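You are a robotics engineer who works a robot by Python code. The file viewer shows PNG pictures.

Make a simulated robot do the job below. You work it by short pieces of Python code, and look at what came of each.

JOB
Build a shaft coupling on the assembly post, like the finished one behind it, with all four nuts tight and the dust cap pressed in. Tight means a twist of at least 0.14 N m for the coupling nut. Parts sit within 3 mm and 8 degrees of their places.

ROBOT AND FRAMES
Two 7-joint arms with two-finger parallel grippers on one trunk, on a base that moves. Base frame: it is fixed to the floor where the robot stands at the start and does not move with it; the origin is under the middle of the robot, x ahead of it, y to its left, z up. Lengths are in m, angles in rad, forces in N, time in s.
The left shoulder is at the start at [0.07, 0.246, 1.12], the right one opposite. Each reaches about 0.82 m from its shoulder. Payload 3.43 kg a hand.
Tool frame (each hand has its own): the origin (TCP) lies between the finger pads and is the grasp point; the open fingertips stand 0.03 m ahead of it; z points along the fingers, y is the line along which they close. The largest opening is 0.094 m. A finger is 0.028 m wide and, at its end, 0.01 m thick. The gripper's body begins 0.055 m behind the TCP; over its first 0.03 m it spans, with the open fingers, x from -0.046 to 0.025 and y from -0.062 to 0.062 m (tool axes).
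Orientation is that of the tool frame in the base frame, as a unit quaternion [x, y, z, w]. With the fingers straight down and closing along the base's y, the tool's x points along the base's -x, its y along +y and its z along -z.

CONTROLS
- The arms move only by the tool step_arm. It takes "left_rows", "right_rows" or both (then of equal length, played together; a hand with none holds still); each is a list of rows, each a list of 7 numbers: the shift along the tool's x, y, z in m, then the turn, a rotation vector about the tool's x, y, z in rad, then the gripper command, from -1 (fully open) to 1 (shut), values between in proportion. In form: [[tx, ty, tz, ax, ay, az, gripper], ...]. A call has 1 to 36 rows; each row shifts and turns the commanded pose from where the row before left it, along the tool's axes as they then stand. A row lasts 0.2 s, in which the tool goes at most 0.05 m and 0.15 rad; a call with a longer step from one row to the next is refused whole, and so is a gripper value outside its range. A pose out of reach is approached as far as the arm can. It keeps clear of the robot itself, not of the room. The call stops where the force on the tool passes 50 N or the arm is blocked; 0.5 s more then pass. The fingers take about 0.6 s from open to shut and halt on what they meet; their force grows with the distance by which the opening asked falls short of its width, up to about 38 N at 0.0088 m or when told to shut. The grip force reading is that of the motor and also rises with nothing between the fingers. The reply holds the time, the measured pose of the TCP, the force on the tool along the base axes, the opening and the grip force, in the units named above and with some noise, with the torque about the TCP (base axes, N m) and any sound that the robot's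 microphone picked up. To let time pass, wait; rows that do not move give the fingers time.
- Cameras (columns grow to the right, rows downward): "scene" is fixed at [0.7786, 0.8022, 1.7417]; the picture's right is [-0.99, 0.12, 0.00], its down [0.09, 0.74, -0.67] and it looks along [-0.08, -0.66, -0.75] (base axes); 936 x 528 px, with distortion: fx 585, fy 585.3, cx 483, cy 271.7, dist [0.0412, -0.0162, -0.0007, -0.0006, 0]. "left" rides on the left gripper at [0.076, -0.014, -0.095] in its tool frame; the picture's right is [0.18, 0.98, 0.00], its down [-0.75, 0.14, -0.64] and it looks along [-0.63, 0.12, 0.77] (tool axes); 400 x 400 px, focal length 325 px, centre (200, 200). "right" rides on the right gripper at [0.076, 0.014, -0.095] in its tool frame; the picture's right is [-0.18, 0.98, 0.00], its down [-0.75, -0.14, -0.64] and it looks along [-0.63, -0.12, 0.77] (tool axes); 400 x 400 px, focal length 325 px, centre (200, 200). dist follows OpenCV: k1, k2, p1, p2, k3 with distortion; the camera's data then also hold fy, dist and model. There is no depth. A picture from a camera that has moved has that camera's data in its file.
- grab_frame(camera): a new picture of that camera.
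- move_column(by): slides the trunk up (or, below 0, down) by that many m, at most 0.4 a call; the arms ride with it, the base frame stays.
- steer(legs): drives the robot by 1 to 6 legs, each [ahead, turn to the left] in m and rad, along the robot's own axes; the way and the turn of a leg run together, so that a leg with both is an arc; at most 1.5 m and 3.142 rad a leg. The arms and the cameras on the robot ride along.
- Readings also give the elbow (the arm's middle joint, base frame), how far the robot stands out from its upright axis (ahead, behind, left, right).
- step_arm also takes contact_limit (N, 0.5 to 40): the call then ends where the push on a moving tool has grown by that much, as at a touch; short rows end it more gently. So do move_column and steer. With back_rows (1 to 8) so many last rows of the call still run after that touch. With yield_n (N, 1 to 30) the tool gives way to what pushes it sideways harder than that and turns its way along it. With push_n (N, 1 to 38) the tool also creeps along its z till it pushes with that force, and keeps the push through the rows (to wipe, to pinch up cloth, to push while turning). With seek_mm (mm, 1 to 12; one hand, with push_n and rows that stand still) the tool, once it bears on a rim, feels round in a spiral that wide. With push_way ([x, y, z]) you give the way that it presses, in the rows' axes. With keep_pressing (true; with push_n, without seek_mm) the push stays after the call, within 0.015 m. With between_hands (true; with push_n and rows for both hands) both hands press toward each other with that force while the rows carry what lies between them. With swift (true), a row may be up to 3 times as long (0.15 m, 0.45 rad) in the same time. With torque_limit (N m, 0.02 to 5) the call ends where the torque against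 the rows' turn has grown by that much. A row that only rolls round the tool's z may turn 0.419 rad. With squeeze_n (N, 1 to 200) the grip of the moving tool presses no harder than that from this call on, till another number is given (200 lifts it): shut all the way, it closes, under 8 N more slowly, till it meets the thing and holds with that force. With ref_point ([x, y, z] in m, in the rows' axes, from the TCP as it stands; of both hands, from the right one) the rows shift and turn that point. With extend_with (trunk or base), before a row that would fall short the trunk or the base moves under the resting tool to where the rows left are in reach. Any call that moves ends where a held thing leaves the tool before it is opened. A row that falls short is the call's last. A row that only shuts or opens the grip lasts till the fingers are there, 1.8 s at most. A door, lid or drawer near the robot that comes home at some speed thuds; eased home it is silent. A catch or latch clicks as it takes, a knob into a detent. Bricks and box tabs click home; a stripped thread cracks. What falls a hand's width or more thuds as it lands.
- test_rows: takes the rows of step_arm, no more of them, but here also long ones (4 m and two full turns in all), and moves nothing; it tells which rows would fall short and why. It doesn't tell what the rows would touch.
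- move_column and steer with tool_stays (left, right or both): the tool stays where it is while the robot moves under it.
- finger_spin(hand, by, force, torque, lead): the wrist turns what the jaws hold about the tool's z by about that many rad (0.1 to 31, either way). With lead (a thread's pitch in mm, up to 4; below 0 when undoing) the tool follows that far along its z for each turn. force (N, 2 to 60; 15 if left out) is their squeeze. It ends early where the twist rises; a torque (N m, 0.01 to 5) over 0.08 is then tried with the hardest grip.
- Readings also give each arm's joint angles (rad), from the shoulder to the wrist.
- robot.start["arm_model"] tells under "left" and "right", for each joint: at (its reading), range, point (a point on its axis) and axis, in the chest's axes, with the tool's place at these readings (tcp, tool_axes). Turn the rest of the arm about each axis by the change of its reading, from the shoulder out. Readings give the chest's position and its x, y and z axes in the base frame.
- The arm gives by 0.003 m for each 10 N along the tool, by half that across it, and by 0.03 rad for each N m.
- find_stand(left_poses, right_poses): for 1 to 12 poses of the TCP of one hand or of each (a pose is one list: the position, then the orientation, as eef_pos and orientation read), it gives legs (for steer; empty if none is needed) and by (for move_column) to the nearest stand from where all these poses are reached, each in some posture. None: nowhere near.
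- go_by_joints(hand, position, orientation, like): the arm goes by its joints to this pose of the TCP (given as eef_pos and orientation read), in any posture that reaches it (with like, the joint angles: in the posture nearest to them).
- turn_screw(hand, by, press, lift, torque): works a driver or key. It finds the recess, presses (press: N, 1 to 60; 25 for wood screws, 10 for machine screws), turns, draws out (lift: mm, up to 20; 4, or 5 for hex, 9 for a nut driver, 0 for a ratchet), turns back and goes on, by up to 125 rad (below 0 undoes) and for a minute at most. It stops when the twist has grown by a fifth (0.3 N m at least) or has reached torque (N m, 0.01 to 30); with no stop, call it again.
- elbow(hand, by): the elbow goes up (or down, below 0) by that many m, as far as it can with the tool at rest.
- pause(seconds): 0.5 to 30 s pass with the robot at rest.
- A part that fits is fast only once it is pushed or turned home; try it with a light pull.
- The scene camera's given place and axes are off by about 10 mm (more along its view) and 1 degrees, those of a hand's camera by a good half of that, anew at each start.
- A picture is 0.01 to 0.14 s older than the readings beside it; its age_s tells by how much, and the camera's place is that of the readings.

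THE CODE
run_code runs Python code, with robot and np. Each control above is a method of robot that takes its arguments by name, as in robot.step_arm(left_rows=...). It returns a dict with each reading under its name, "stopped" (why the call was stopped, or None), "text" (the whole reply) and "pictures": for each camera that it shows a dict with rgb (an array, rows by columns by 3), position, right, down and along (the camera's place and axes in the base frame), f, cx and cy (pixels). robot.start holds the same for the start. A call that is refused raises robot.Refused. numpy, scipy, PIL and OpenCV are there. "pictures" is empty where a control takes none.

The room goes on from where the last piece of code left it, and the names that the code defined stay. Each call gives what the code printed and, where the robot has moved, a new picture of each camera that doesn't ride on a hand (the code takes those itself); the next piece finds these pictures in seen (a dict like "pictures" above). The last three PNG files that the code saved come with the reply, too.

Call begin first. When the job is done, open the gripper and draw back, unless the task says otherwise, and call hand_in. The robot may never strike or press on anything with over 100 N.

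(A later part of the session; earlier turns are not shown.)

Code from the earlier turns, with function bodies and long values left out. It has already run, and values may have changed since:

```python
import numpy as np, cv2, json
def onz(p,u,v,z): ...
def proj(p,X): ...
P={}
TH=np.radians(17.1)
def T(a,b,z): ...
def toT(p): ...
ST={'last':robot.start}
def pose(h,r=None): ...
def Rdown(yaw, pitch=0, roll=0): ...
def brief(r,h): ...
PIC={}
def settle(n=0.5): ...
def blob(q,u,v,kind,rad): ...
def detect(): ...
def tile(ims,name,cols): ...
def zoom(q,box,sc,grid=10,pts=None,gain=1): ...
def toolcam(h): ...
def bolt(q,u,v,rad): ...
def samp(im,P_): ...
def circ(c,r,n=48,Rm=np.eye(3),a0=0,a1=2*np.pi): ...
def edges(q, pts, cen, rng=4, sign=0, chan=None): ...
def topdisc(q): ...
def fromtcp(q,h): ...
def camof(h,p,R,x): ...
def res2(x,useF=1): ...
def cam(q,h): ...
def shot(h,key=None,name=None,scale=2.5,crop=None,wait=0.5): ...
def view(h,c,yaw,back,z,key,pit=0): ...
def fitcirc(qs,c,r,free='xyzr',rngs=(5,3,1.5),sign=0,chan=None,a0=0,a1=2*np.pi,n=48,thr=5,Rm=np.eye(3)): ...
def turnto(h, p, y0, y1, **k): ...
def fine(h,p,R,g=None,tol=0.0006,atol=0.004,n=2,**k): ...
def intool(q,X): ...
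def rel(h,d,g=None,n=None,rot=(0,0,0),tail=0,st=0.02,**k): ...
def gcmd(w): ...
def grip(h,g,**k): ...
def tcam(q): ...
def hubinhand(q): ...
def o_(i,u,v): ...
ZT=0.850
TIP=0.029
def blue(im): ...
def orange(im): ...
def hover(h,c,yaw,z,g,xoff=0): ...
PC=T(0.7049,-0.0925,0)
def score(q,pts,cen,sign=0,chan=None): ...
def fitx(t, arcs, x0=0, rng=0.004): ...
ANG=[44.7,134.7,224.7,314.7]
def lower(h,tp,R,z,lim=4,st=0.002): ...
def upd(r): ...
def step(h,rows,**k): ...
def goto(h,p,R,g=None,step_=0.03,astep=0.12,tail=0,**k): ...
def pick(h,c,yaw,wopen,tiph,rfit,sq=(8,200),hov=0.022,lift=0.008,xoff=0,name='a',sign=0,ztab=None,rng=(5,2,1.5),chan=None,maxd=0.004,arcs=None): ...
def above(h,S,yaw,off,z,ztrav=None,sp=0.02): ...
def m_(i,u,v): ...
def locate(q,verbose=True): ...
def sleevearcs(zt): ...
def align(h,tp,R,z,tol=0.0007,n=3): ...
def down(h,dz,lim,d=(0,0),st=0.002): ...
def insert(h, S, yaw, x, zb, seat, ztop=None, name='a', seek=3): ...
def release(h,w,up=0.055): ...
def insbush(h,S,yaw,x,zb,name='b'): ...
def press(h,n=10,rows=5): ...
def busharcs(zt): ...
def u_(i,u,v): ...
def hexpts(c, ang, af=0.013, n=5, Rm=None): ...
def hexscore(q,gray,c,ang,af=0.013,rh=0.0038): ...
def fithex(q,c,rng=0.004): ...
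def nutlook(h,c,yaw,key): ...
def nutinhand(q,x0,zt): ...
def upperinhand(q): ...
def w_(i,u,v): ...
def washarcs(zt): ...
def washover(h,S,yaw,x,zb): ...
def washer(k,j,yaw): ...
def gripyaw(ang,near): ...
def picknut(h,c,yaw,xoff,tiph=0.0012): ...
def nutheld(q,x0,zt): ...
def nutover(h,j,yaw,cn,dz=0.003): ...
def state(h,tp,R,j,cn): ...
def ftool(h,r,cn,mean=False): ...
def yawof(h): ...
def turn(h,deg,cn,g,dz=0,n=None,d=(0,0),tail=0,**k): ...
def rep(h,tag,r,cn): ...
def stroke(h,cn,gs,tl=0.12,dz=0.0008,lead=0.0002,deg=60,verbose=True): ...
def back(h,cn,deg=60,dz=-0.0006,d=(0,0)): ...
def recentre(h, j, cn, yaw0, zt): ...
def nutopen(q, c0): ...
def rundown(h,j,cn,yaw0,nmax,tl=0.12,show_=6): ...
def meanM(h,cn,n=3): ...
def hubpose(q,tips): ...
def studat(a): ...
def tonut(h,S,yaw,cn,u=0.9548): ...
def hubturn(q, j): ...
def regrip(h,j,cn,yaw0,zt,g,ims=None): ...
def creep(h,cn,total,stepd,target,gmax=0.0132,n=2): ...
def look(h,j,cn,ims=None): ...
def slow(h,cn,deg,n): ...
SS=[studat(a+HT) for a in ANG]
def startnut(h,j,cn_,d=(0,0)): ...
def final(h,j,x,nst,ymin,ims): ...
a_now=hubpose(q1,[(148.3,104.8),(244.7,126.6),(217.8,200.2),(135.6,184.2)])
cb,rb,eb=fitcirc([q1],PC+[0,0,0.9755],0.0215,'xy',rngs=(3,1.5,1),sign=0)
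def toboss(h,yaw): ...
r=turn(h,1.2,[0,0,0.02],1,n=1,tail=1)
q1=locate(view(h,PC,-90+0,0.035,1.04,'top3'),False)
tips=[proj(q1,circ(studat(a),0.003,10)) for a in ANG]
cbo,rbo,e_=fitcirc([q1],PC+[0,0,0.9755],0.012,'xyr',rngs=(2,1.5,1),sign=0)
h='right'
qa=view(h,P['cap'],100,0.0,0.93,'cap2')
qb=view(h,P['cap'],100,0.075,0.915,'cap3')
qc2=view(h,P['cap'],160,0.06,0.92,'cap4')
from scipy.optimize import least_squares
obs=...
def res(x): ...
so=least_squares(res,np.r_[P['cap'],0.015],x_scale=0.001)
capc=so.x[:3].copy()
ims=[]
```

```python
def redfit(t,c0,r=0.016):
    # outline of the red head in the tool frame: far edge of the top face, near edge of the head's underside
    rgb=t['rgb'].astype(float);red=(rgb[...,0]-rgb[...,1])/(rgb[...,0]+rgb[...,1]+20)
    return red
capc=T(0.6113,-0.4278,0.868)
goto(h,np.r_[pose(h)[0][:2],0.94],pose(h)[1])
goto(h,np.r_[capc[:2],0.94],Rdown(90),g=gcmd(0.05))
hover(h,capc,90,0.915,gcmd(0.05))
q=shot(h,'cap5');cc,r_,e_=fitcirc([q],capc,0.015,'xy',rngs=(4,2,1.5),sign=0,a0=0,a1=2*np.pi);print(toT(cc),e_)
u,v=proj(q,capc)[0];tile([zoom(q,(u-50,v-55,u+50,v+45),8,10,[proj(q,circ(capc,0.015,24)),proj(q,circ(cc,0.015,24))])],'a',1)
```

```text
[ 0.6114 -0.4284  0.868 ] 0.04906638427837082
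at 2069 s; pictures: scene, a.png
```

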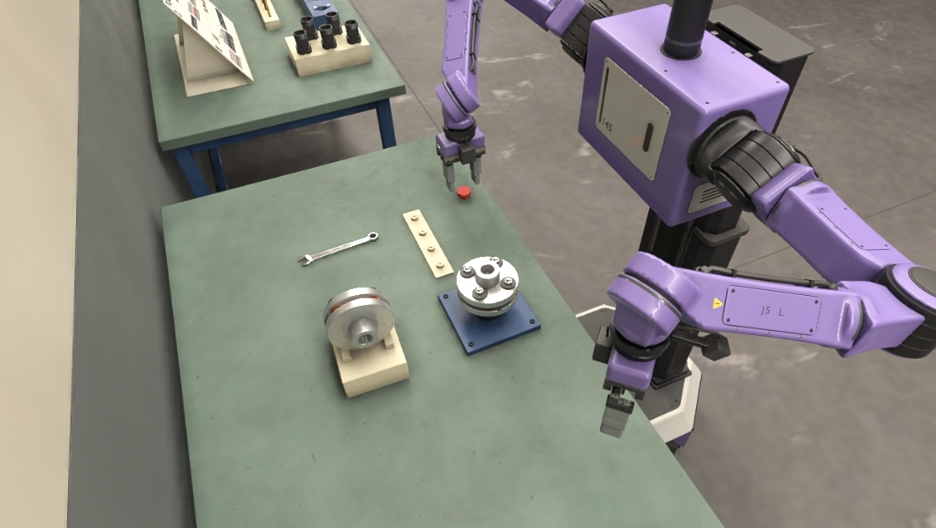

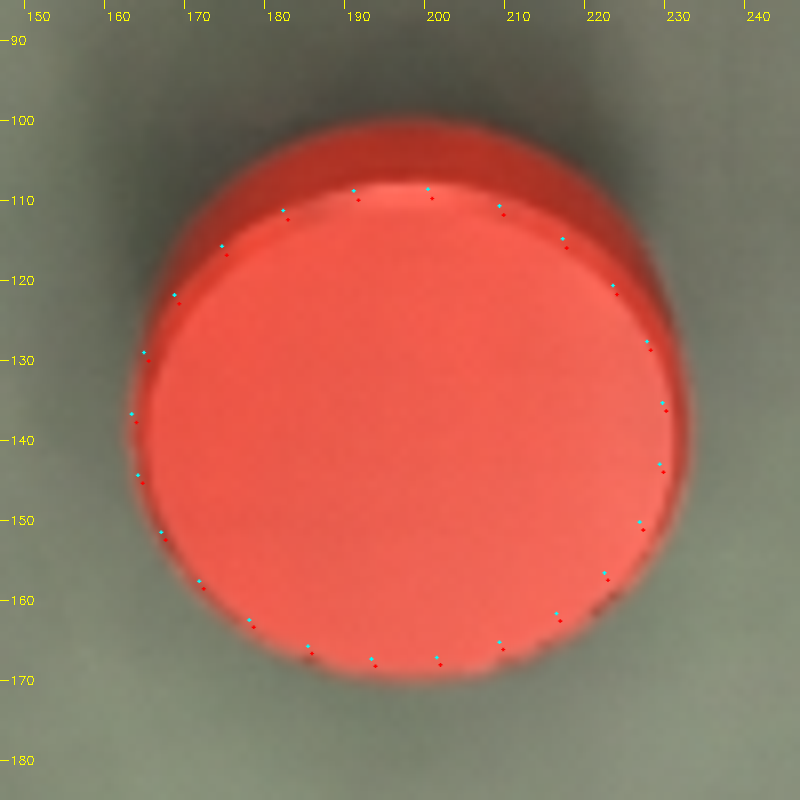

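```python
u,v=proj(q,capc)[0];cc=onz(q,u+1.0,v+1.0,0.868)
R=Rdown(90);zt=ZT+0.0108+TIP
r=goto(h,np.r_[cc[:2],zt],R,step_=0.004,contact_limit=3);brief(r,h)
brief(settle(),h)
for s_ in (8,200): r=grip(h,1,squeeze_n=s_)
brief(r,h);zg=pose(h)[0][2]
q0=shot(h,'capgrip',wait=0.5);zg=(zg+q0['tcp'][0][2])/2
rel(h,[0,0,-0.012],st=0.004);q=shot(h,'held');t=tcam(q);brief(ST['last'],h)
ztop=zg-0.868;print(zg,ztop)
tile([zoom(t,(150,120,250,230),8,10,[proj(t,circ([0,0,ztop],0.015,36)),proj(t,circ([0,0,ztop+0.009],0.016,36))])],'a',1)
```

```text
right t 2070.5 T [ 0.6116 -0.428   0.8894] z [ 0.0016 -0.0012 -1.    ] yaw 90.1 F [0.2, 0.2, -0.2] M [0.02, -0.01, -0.03] gap 0.0499 gf 0.1 stop None
right t 2071.0 T [ 0.6111 -0.4285  0.8886] z [ 0.0016 -0.0012 -1.    ] yaw 90.1 F [0.3, 0.4, 0.5] M [-0.01, 0.02, -0.01] gap 0.0499 gf 0.1 stop None
right t 2073.6 T [ 0.6112 -0.4287  0.8885] z [ 0.0044 -0.0008 -1.    ] yaw 90.3 F [0.3, 0.3, -0.1] M [-0.02, -0.01, 0.04] gap 0.0302 gf 37.1 stop None
right t 2075.7 T [ 0.611  -0.429   0.9014] z [ 0.0044 -0.0008 -1.    ] yaw 90.3 F [0.5, -0.1, 0.1] M [0.02, 0.0, 0.02] gap 0.0302 gf 37.7 stop None
0.8885 0.020499999999999963
at 2076 s; pictures: scene, a.png
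```

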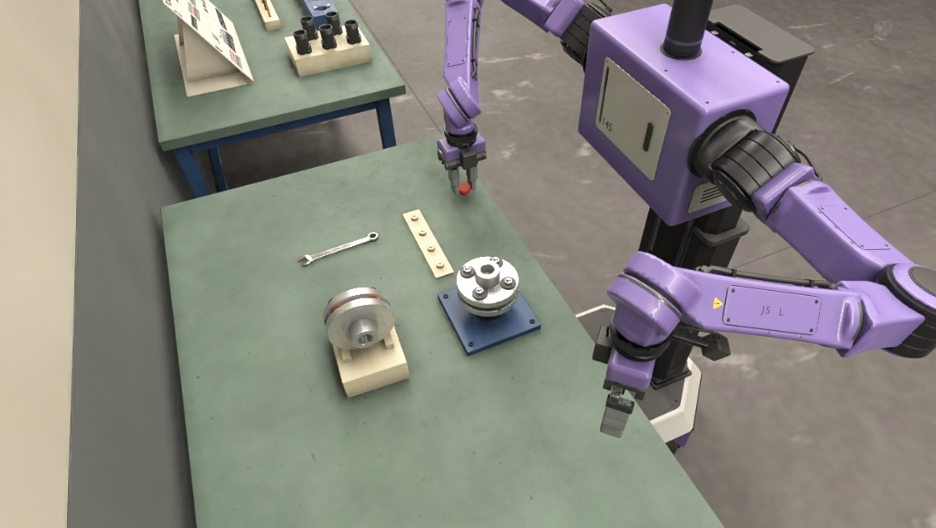

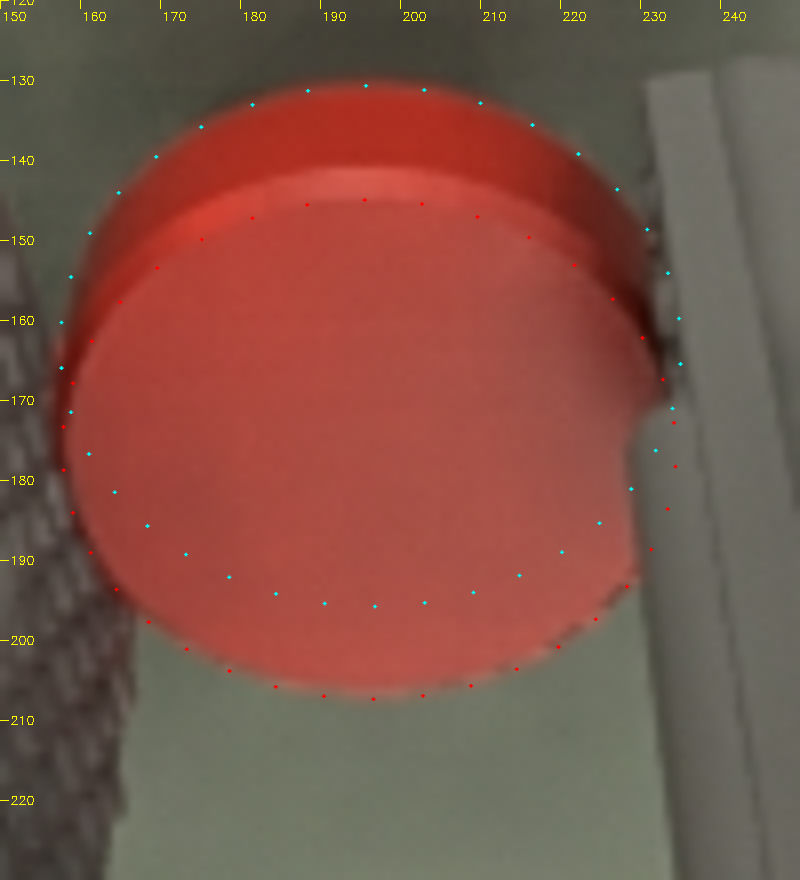

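```python
goto(h,np.r_[pose(h)[0][:2],1.04],pose(h)[1],step_=0.02)
BO=T(0.7051,-0.0922,0)
R=Rdown(90);goto(h,BO+[0,0,1.045],R,step_=0.025)
q=locate(shot(h,'bore'),False)
cbo2,rbo,e_=fitcirc([q],BO+[0,0,0.9755],0.012,'xy',rngs=(2.5,1.5,1),sign=0,a0=TH+np.radians(270-80),a1=TH+np.radians(270+80));print(toT(cbo2),e_)
tile([zoom(q,(120,40,280,200),6,10,[proj(q,circ(BO+[0,0,0.9755],0.012,24)),proj(q,circ(BO+[0,0,0.9755],0.021,24))])],'a',1)
```

```text
[ 0.7049 -0.0927  0.9755] 0.12582865032670373
at 2082 s; pictures: scene, a.png
```

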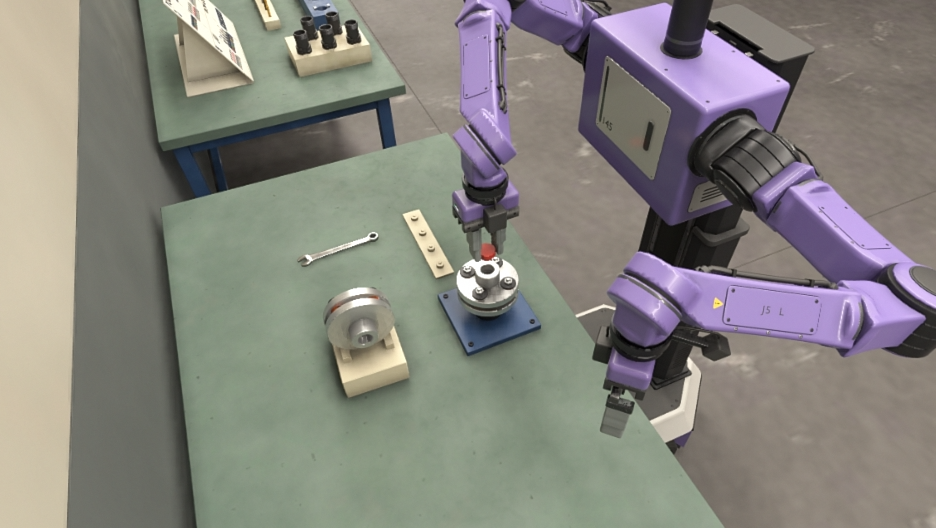

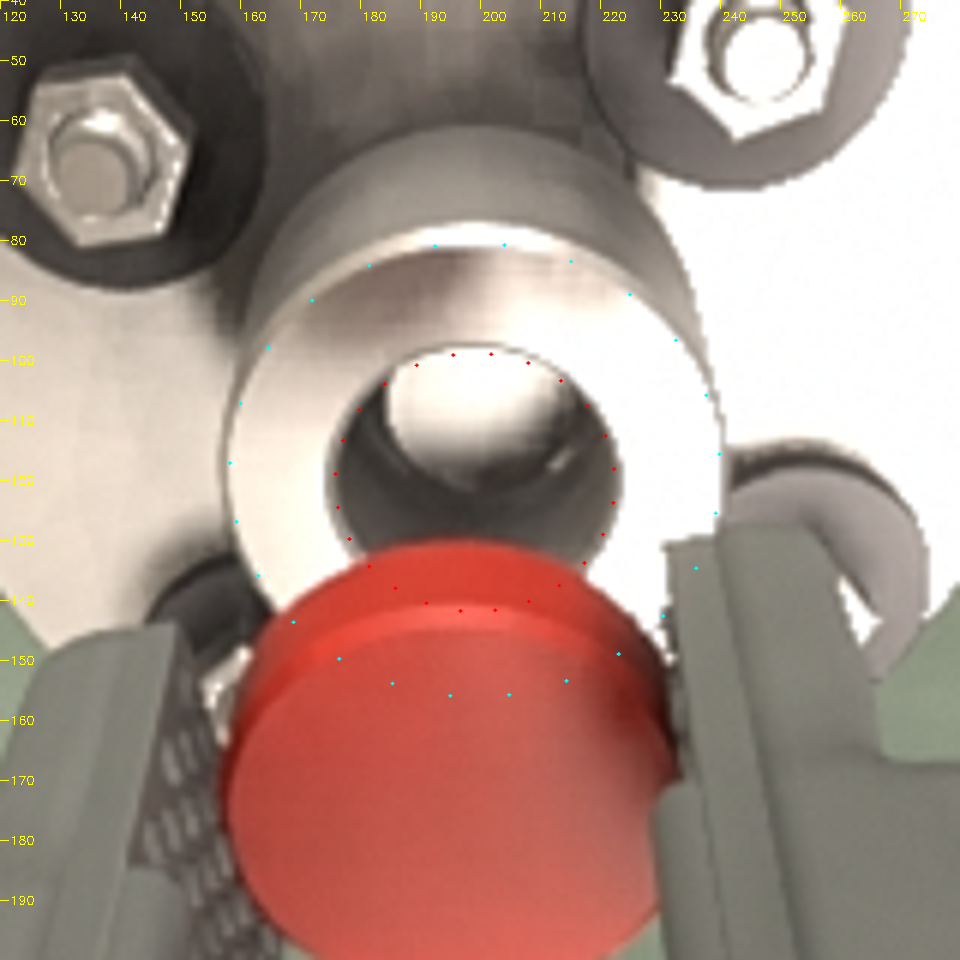

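```python
BO=T(0.7050,-0.0924,0)
goto(h,BO+[0,0,1.019],R,step_=0.005)
q,d=align(h,BO,R,1.019,tol=0.0005,n=4)
z,st=down(h,0.016,3,st=0.001)
q=locate(shot(h,wait=0),False);print(intool(q,BO+[0,0,0.9755]))
tile([zoom(q,(120,70,280,230),5,10,[proj(q,circ(BO+[0,0,0.9755],0.021,24))])],'a',1)
```

```text
align [ 0.8  0.5 -0. ] tilt [-0.  3.]
align [ 0.3  0.3 -0.2] tilt [ 1. -6.]
down: z 1.0069 stop True F [0.25, -0.69, 0.7] gap 0.0302
[0.0002 0.0001 0.0314]
at 2089 s; pictures: scene, a.png
```

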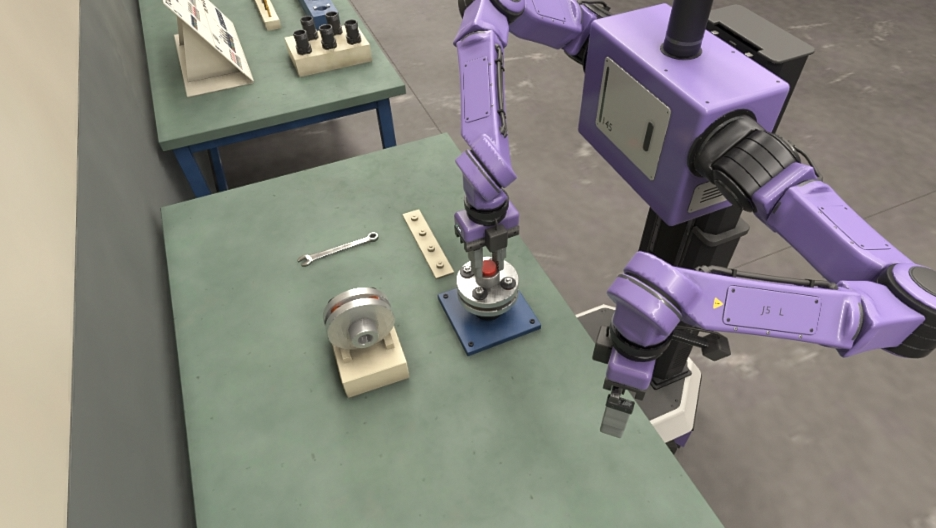

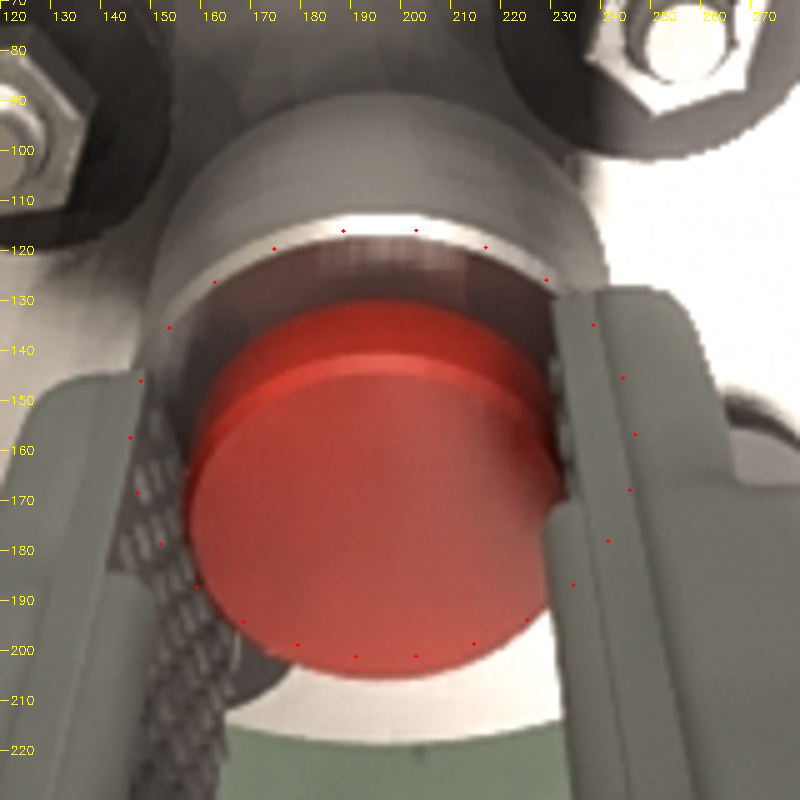

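```python
for N in (8,18):
    r=rel(h,[0,0,0],n=8,push_n=N);print(r['text'][:700]);print()
q=locate(shot(h,wait=0),False);print(q['tcp'][0][2],intool(q,BO+[0,0,0.9755]))
t=tcam(q)
tile([zoom(q,(120,70,280,230),5,10,[proj(q,circ(BO+[0,0,0.9755],0.021,24)),proj(t,circ([0,0,ztop],0.015,36))])],'a',1)
```

```text
time_s: 2091.1
left_eef_pos: [0.561, 0.4251, 1.0582]
left_orientation: [0.242, 0.97, 0.002, 0.002]
left_force: [0.4, 0.6, -0.7]
left_mean force: [-0.01, 0.21, -0.15]
left_wrist_torque: [-0.01, -0.01, 0.02]
left_finger_gap: 0.0937
left_grip_force: 0.0
left_joint angles: [2.534, 1.562, 0.853, 1.951, -0.663, -2.25, 0.428]
left_elbow: [0.233, 0.4369, 1.1702]
right_eef_pos: [0.701, 0.1193, 1.0067]
right_orientation: [0.806, -0.592, 0.002, 0.001]
right_force: [0.6, -0.6, 7.0]
right_mean force: [0.13, -0.61, 7.55]
right_wrist_torque: [0.0, -0.04, -0.04]
right_finger_gap: 0.0302
right_grip_force: 38.0
right_joint angles: [2.124, -0.127, 1.047, 1.351, -0.445, -1.429, 0.012]
right_elbow: [0.6487, -0.1

  >> heard: snap
time_s: 2092.9
left_eef_pos: [0.5599, 0.4252, 1.0596]
left_orientation: [0.242, 0.97, 0.002, 0.002]
left_force: [0.0, -0.4, -0.6]
left_mean force: [0.04, 0.0, 0.11]
left_wrist_torque: [-0.01, 0.01, 0.0]
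left_finger_gap: 0.0937
left_grip_force: 0.0
left_joint angles: [2.534, 1.562, 0.853, 1.951, -0.663, -2.25, 0.428]
left_elbow: [0.233, 0.4369, 1.1702]
right_eef_pos: [0.7009, 0.119, 1.0067]
right_orientation: [0.806, -0.592, 0.002, -0.002]
right_force: [1.0, -1.2, 19.0]
right_mean force: [0.83, -1.42, 16.16]
right_wrist_torque: [-0.05, -0.01, 0.03]
right_finger_gap: 0.0302
right_grip_force: 37.2
right_joint angles: [2.124, -0.129, 1.044, 1.351, -0.447, -1.426, 0.01]
right_elbow: [0.6487, -0.1

1.0067 [0.     0.0001 0.0312]
at 2093 s; pictures: scene, a.png
```

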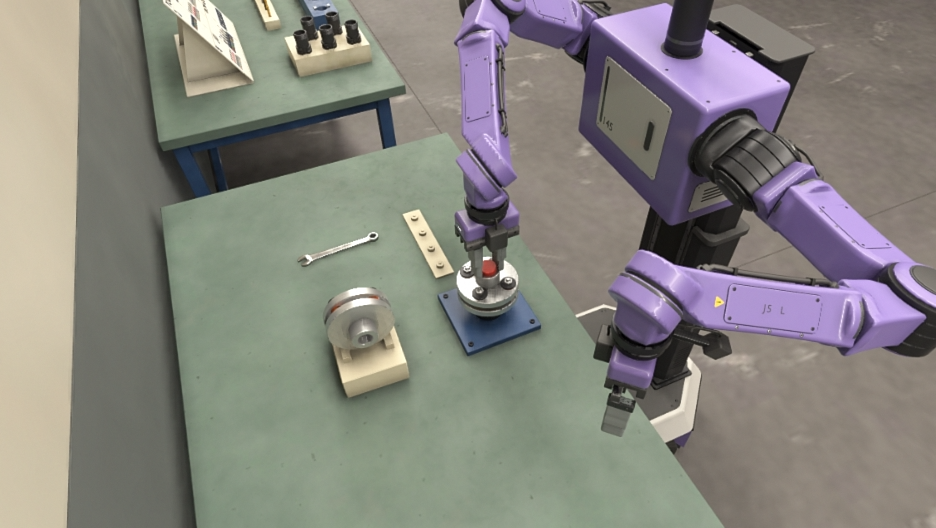

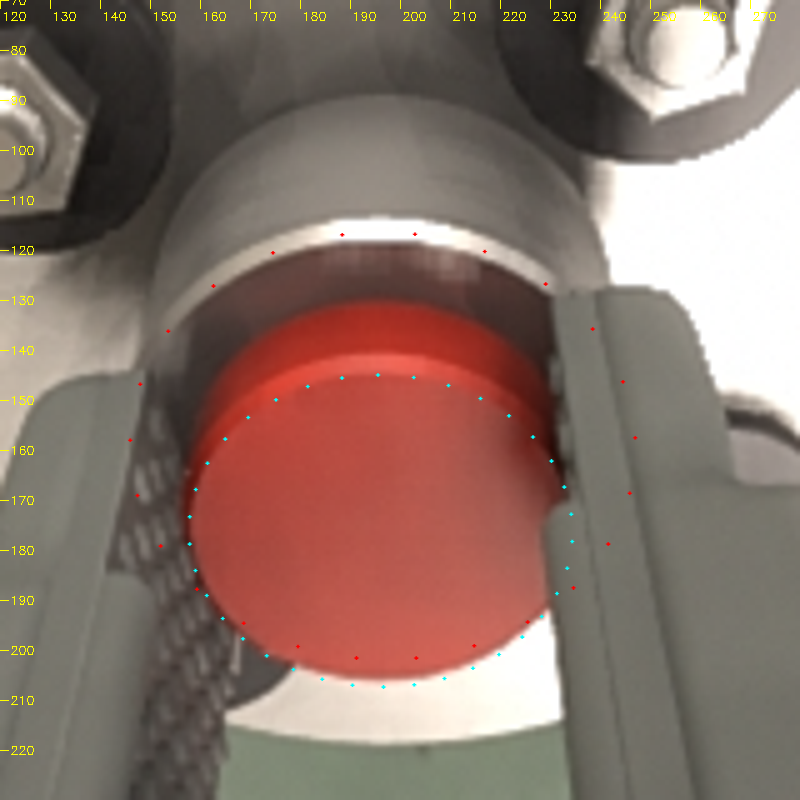

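```python
r=settle(1.0);print(r['right_mean force'],pose(h)[0])
for i in range(12):
    r=rel(h,[0,0,-0.0006],n=1,tail=2);F=r['right_mean force'];print(i,pose(h)[0][2],F)
    if F[2]<-2.0 or pose(h)[0][2]>1.0085: break
q=locate(shot(h,wait=0),False);t=tcam(q);print(intool(q,BO+[0,0,0.9755]))
tile([zoom(q,(120,70,280,230),5,10,[proj(q,circ(BO+[0,0,0.9755],0.021,24)),proj(t,circ([0,0,ztop],0.015,36))])],'a',1)
```

```text
[0.88, -1.14, 19.73] [0.7009 0.119  1.0067]
0 1.0068 [-0.03, -1.5, 14.11]
1 1.0068 [0.67, -1.07, 14.62]
2 1.0068 [0.23, -2.95, 13.36]
3 1.0068 [-0.05, -2.51, 12.76]
4 1.0068 [0.1, -2.41, 11.78]
5 1.0069 [0.0, -1.46, 11.29]
6 1.0069 [-0.16, -1.37, 10.99]
7 1.0069 [-0.07, -1.0, 9.04]
8 1.0069 [-0.36, -0.65, 6.59]
9 1.0069 [-0.24, -0.9, 6.25]
10 1.0069 [-0.09, -1.02, 5.34]
11 1.0069 [-0.27, -0.78, 2.27]
[-0.0002  0.0001  0.0314]
at 2102 s; pictures: scene, a.png
```

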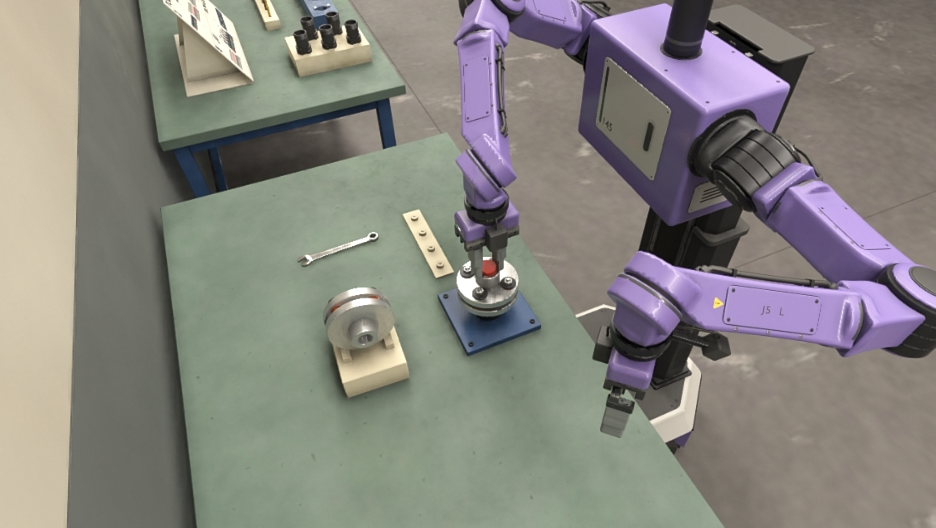

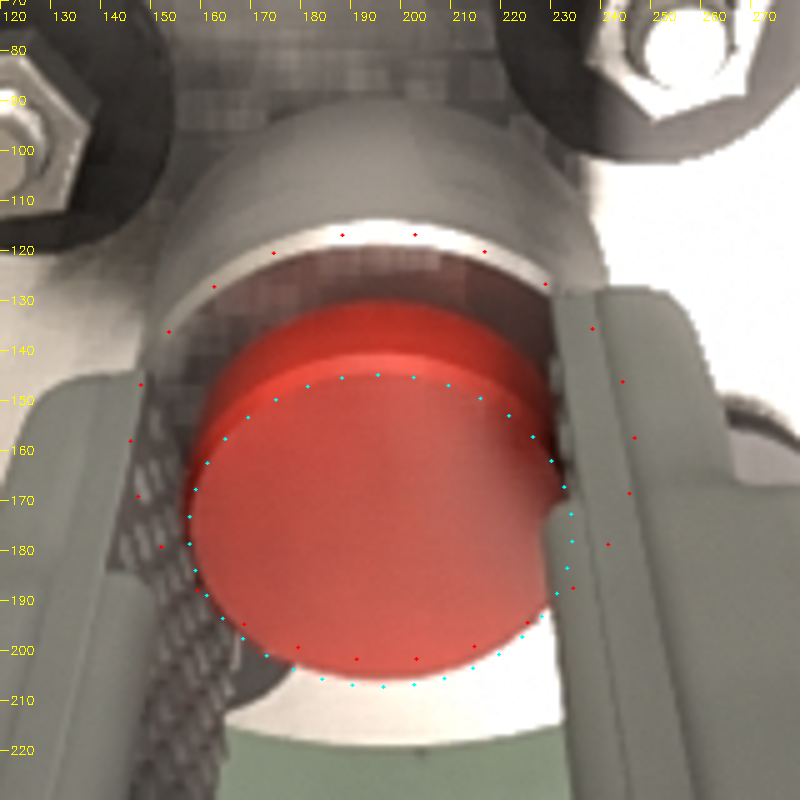

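```python
for i in range(8):
    r=rel(h,[0,0,-0.0005],n=1,tail=2);F=r['right_mean force'];print(i,pose(h)[0][2],F)
    if F[2]<-1.8 or pose(h)[0][2]>1.0088: break
r=settle(1.0);print(r['right_mean force'],pose(h)[0])
q=locate(shot(h,wait=0),False);t=tcam(q);print(intool(q,BO+[0,0,0.9755]))
tile([zoom(q,(120,70,280,230),5,10,[proj(q,circ(BO+[0,0,0.9755],0.021,24)),proj(t,circ([0,0,ztop],0.015,36))])],'a',1)
```

```text
0 1.0068 [1.33, -0.4, 0.88]
1 1.0068 [0.59, -0.37, 1.08]
2 1.0068 [0.07, -0.43, 0.58]
3 1.0069 [1.31, -1.13, -1.81]
[1.56, -1.22, -1.96] [0.701  0.1189 1.0069]
[-0.0003 -0.      0.0314]
at 2107 s; pictures: scene, a.png
```

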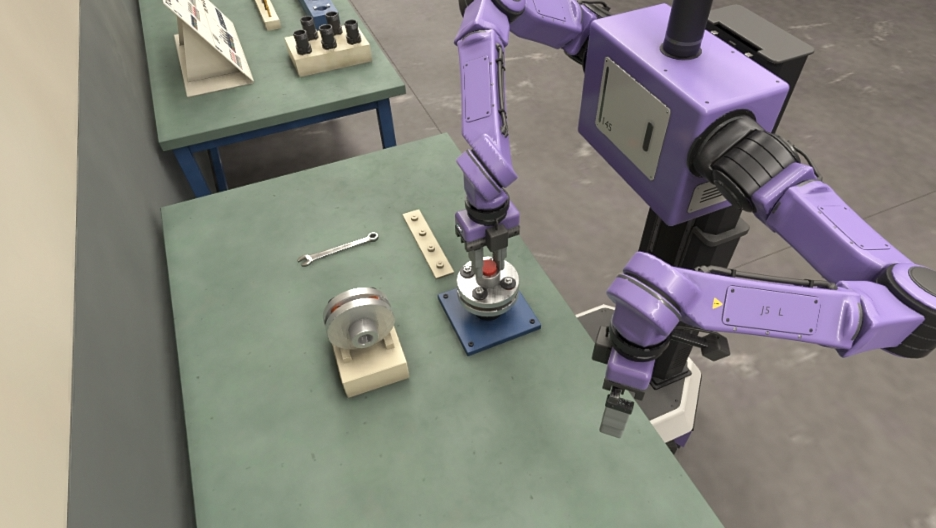

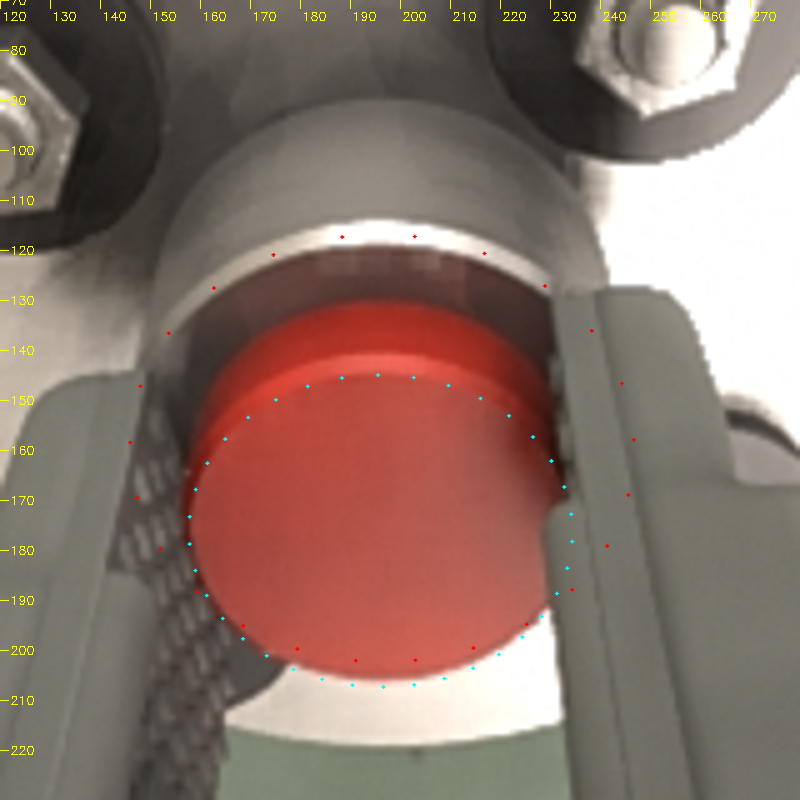

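```python
rel(h,[0,0,0.0012],n=1,tail=1)
release(h,0.05,0.05);grip(h,-1)
qt=locate(view(h,PC,90,0.035,1.05,'fin1'),False)
tips=[proj(qt,circ(studat(a),0.003,10)) for a in ANG]
im1=zoom(qt,(70,30,330,290),3.5,20,tips+[proj(qt,circ(PC+[0,0,0.9860],0.015,16))])
# low side view
R2=Rdown(90,0)
qs=view(h,PC,90,0.13,0.99,'fin2')
tile([im1,zoom(qs,(80,120,340,380),3.5,20)],'a',2)
```

```text
at 2115 s; pictures: scene, a.png
```

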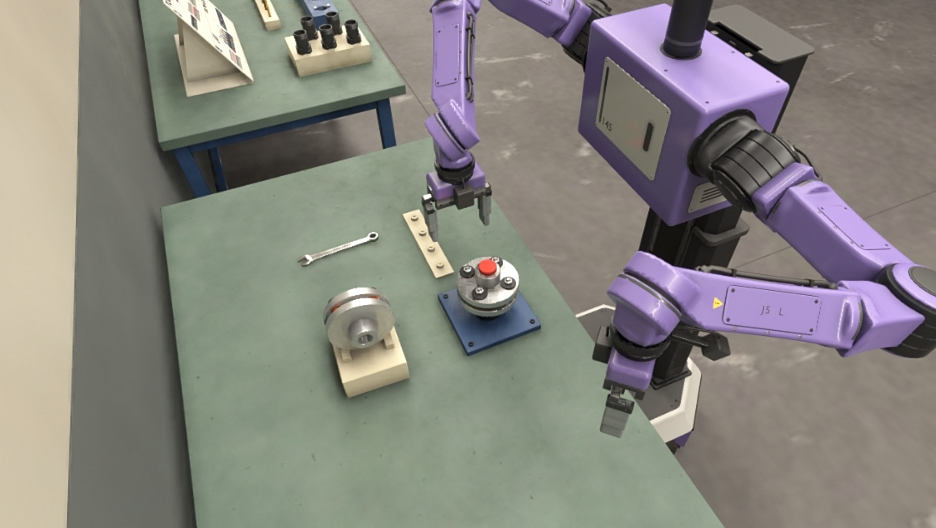

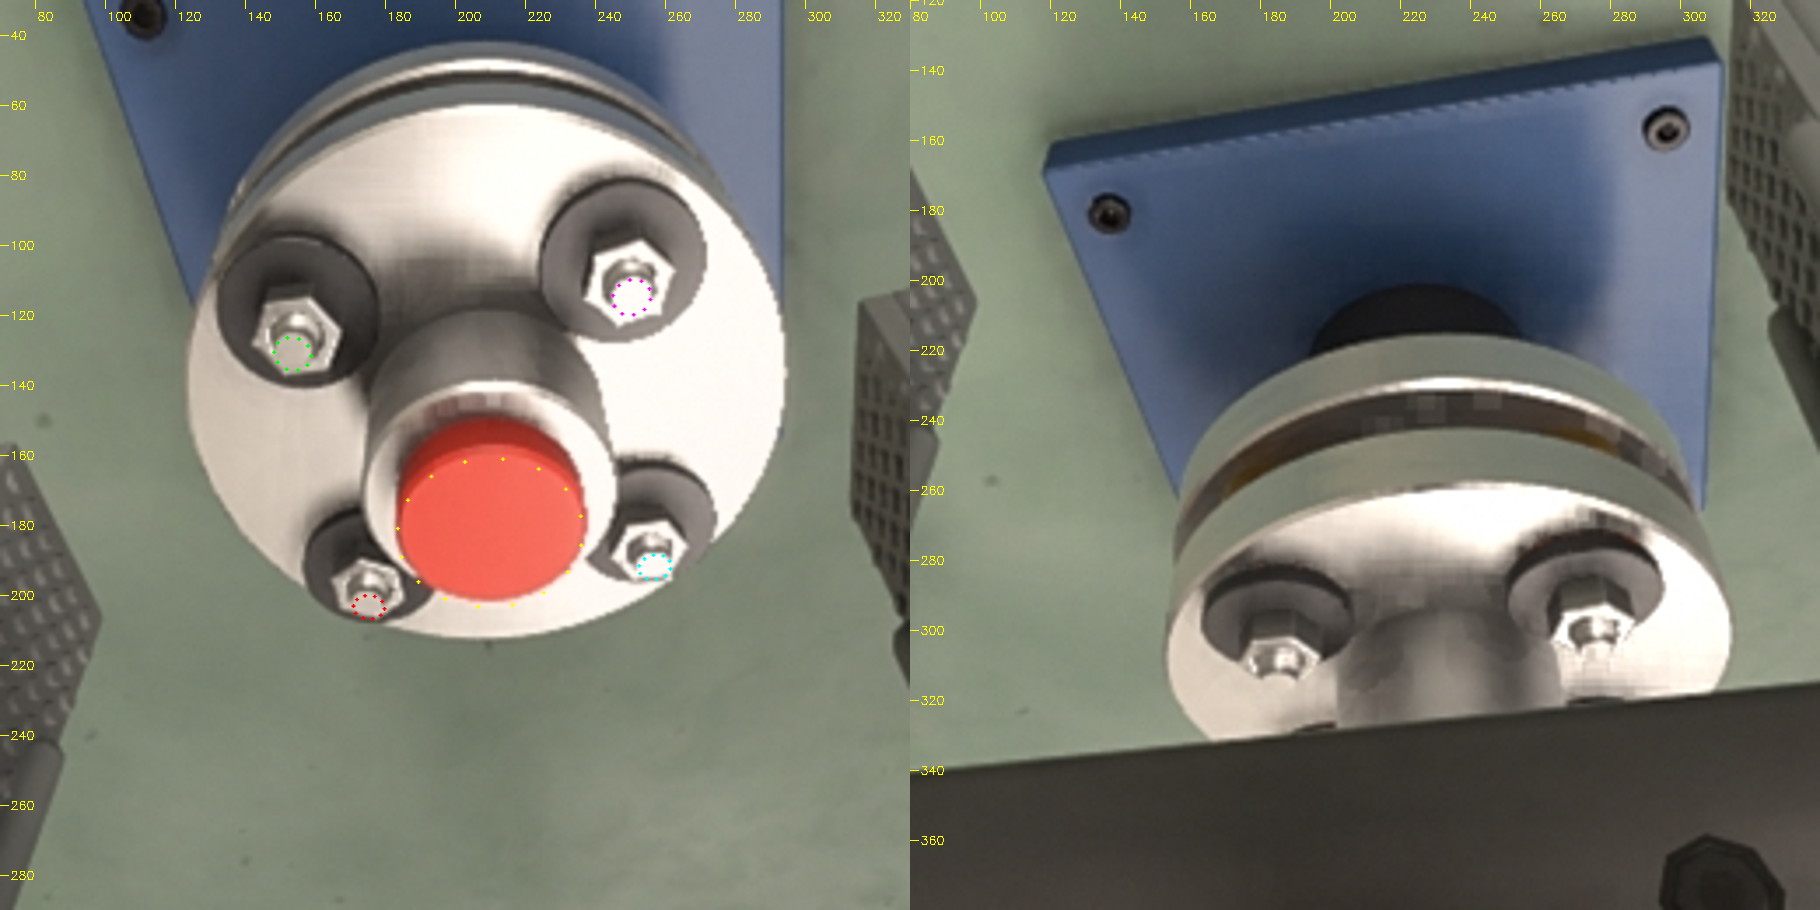

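```python
ims=[]
for key,hb in (('top1',-5.3),('fin1',0)):
    q=locate(PIC[key],False) if key=='top1' else qt
    out=[]
    for j in range(4):
        c0=studat(ANG[j]+hb);c0[2]=0.9625
        cc,a,s_=fithex(q,c0,0.0015);out.append((round((np.degrees(a-TH)-hb)%60,1),round(s_,1)))
        if key=='fin1':
            u,v=proj(q,cc)[0];ims.append(zoom(q,(u-20,v-20,u+20,v+20),10,0,[proj(q,hexpts(cc,a)[0])]))
    print(key,out)
print('expected 0: 0.8, 1: 29.2, 3: 27.3')
tile(ims,'b',4)
R3=Rdown(90,35);p3=PC+[0,0,0.975]+Rdown(90)[:,0]*0.115
r=goto(h,p3+[0,0,0.02],R3,step_=0.02,contact_limit=5);q3=shot(h,'fin3')
tile([zoom(q3,(60,60,340,340),3.5,0)],'a',1)
```

```text
top1 [(np.float64(0.9), np.float64(9.0)), (np.float64(31.3), np.float64(13.4)), (np.float64(36.9), np.float64(13.3)), (np.float64(28.6), np.float64(10.4))]
fin1 [(np.float64(59.5), np.float64(9.5)), (np.float64(29.2), np.float64(13.1)), (np.float64(40.5), np.float64(12.8)), (np.float64(27.4), np.float64(9.4))]
expected 0: 0.8, 1: 29.2, 3: 27.3
at 2118 s; pictures: scene, b.png, a.png
```

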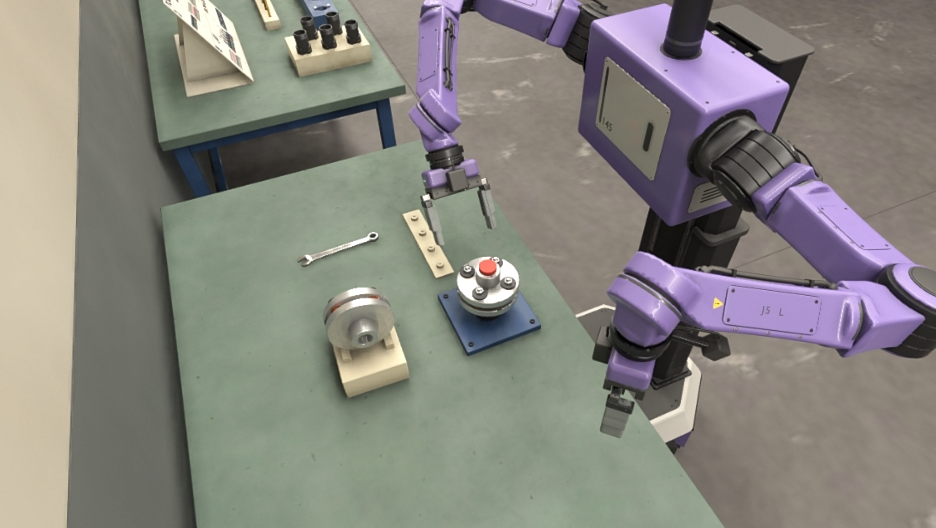

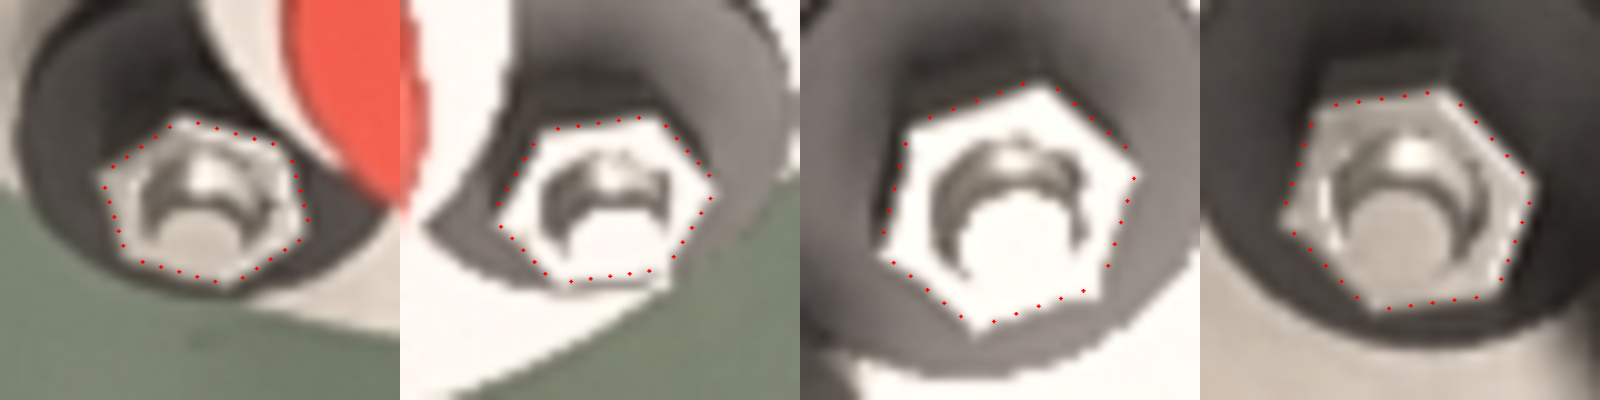

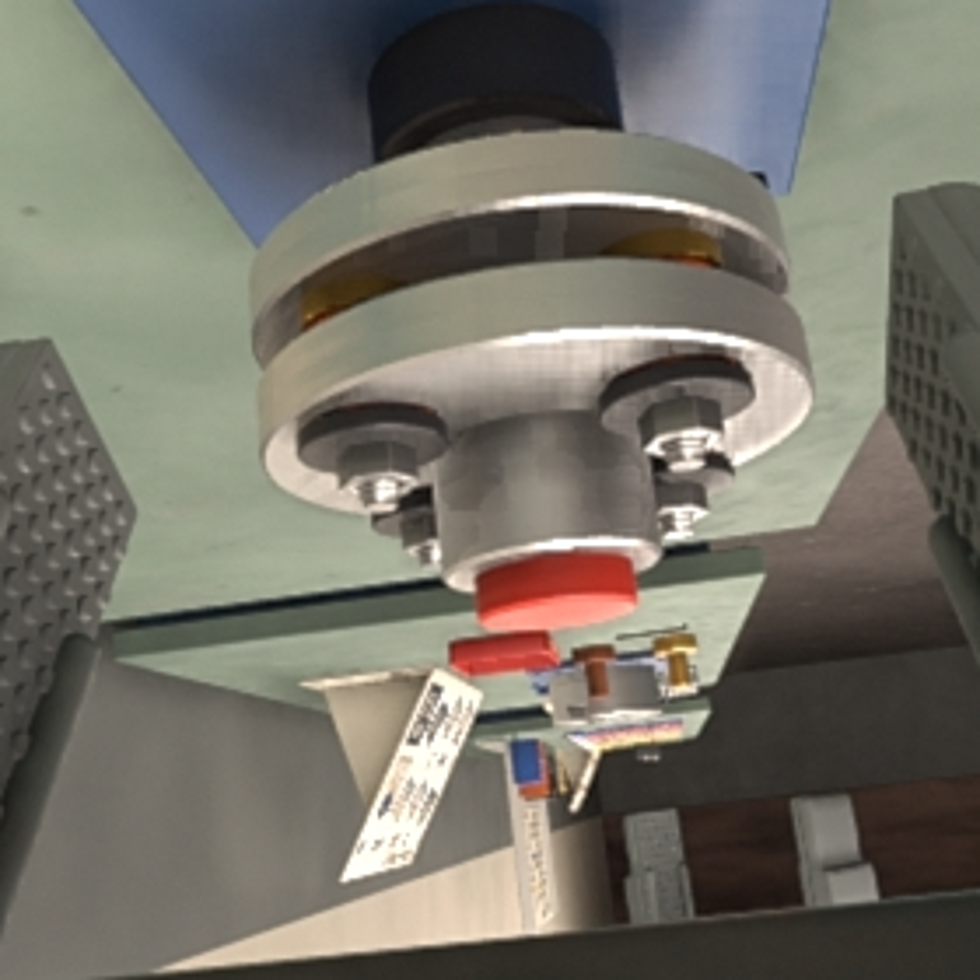

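```python
goto(h,T(0.705,-0.24,1.08),Rdown(90,10),step_=0.02)
goto(h,T(0.66,-0.20,1.10),Rdown(20,15),step_=0.02)
goto(h,T(0.66,-0.13,1.09),Rdown(5,30),step_=0.02,contact_limit=5)
qs=shot(h,'finS')
goto(h,T(0.62,-0.30,1.12),Rdown(30,0),step_=0.03)
goto(h,T(0.60,-0.42,1.12),Rdown(45,0),g=-1,step_=0.03)
r=settle(2);print(r['left_finger_gap'],r['right_finger_gap'],toT(pose('left')[0]),toT(pose('right')[0]))
from PIL import Image
Image.fromarray(qs['rgb']).rotate(180).resize((1000,1000),Image.LANCZOS).save('a.png')
```

```text
0.0937 0.0941 [0.6607 0.2428 1.0595] [ 0.6036 -0.4182  1.1206]
at 2132 s; pictures: scene, a.png
```

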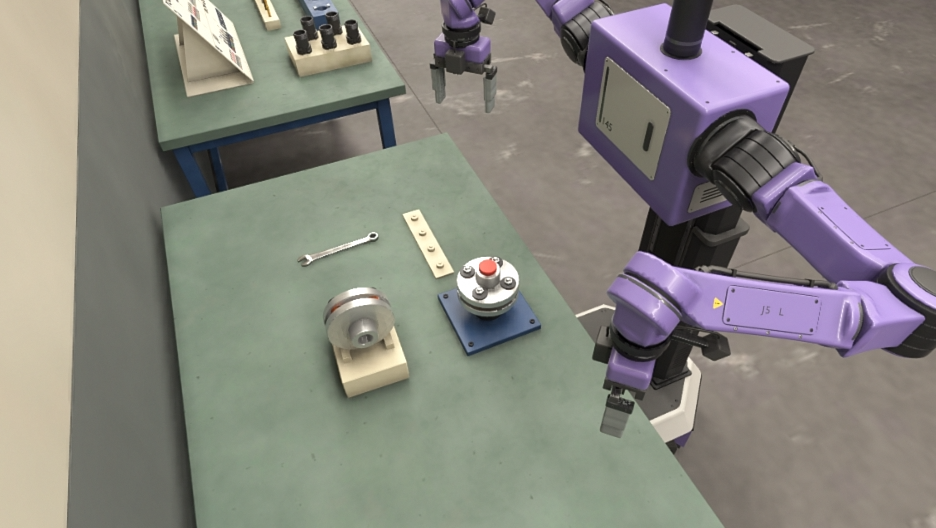

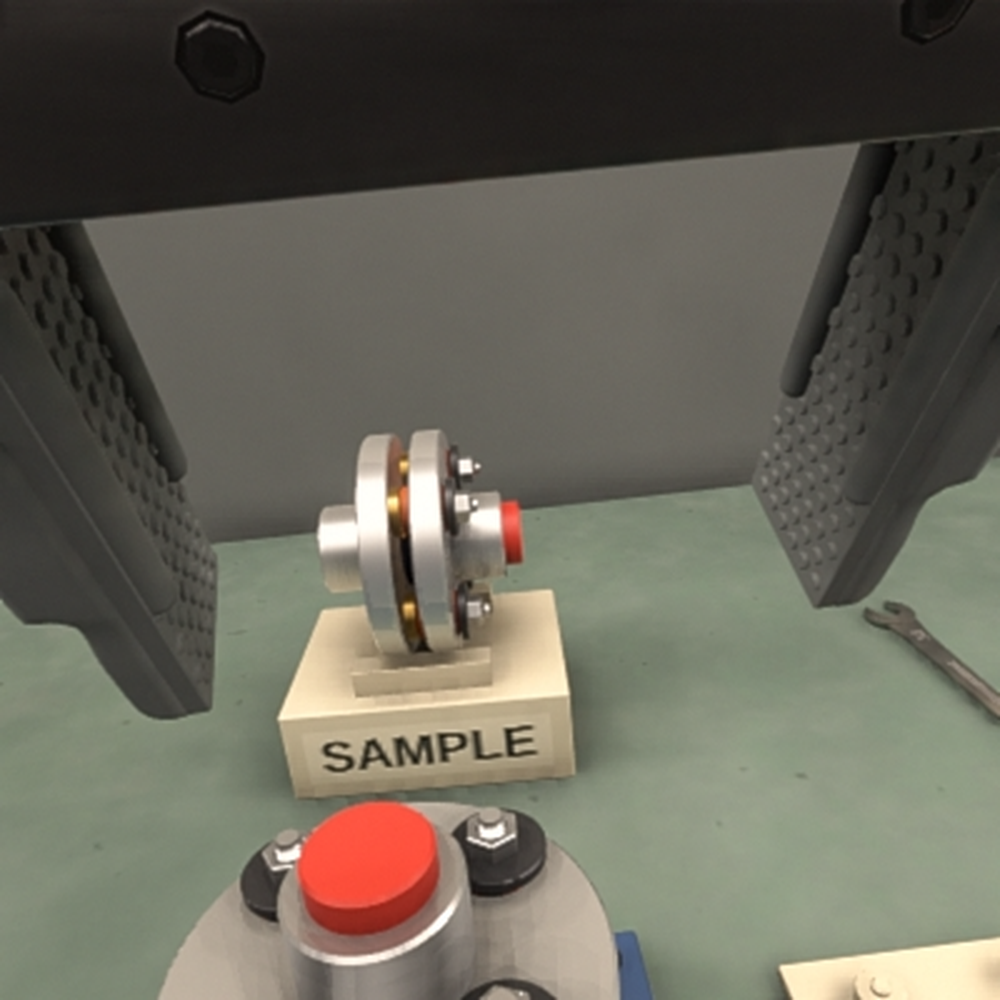

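Request:
hand_in()

```text
Handed in.
```

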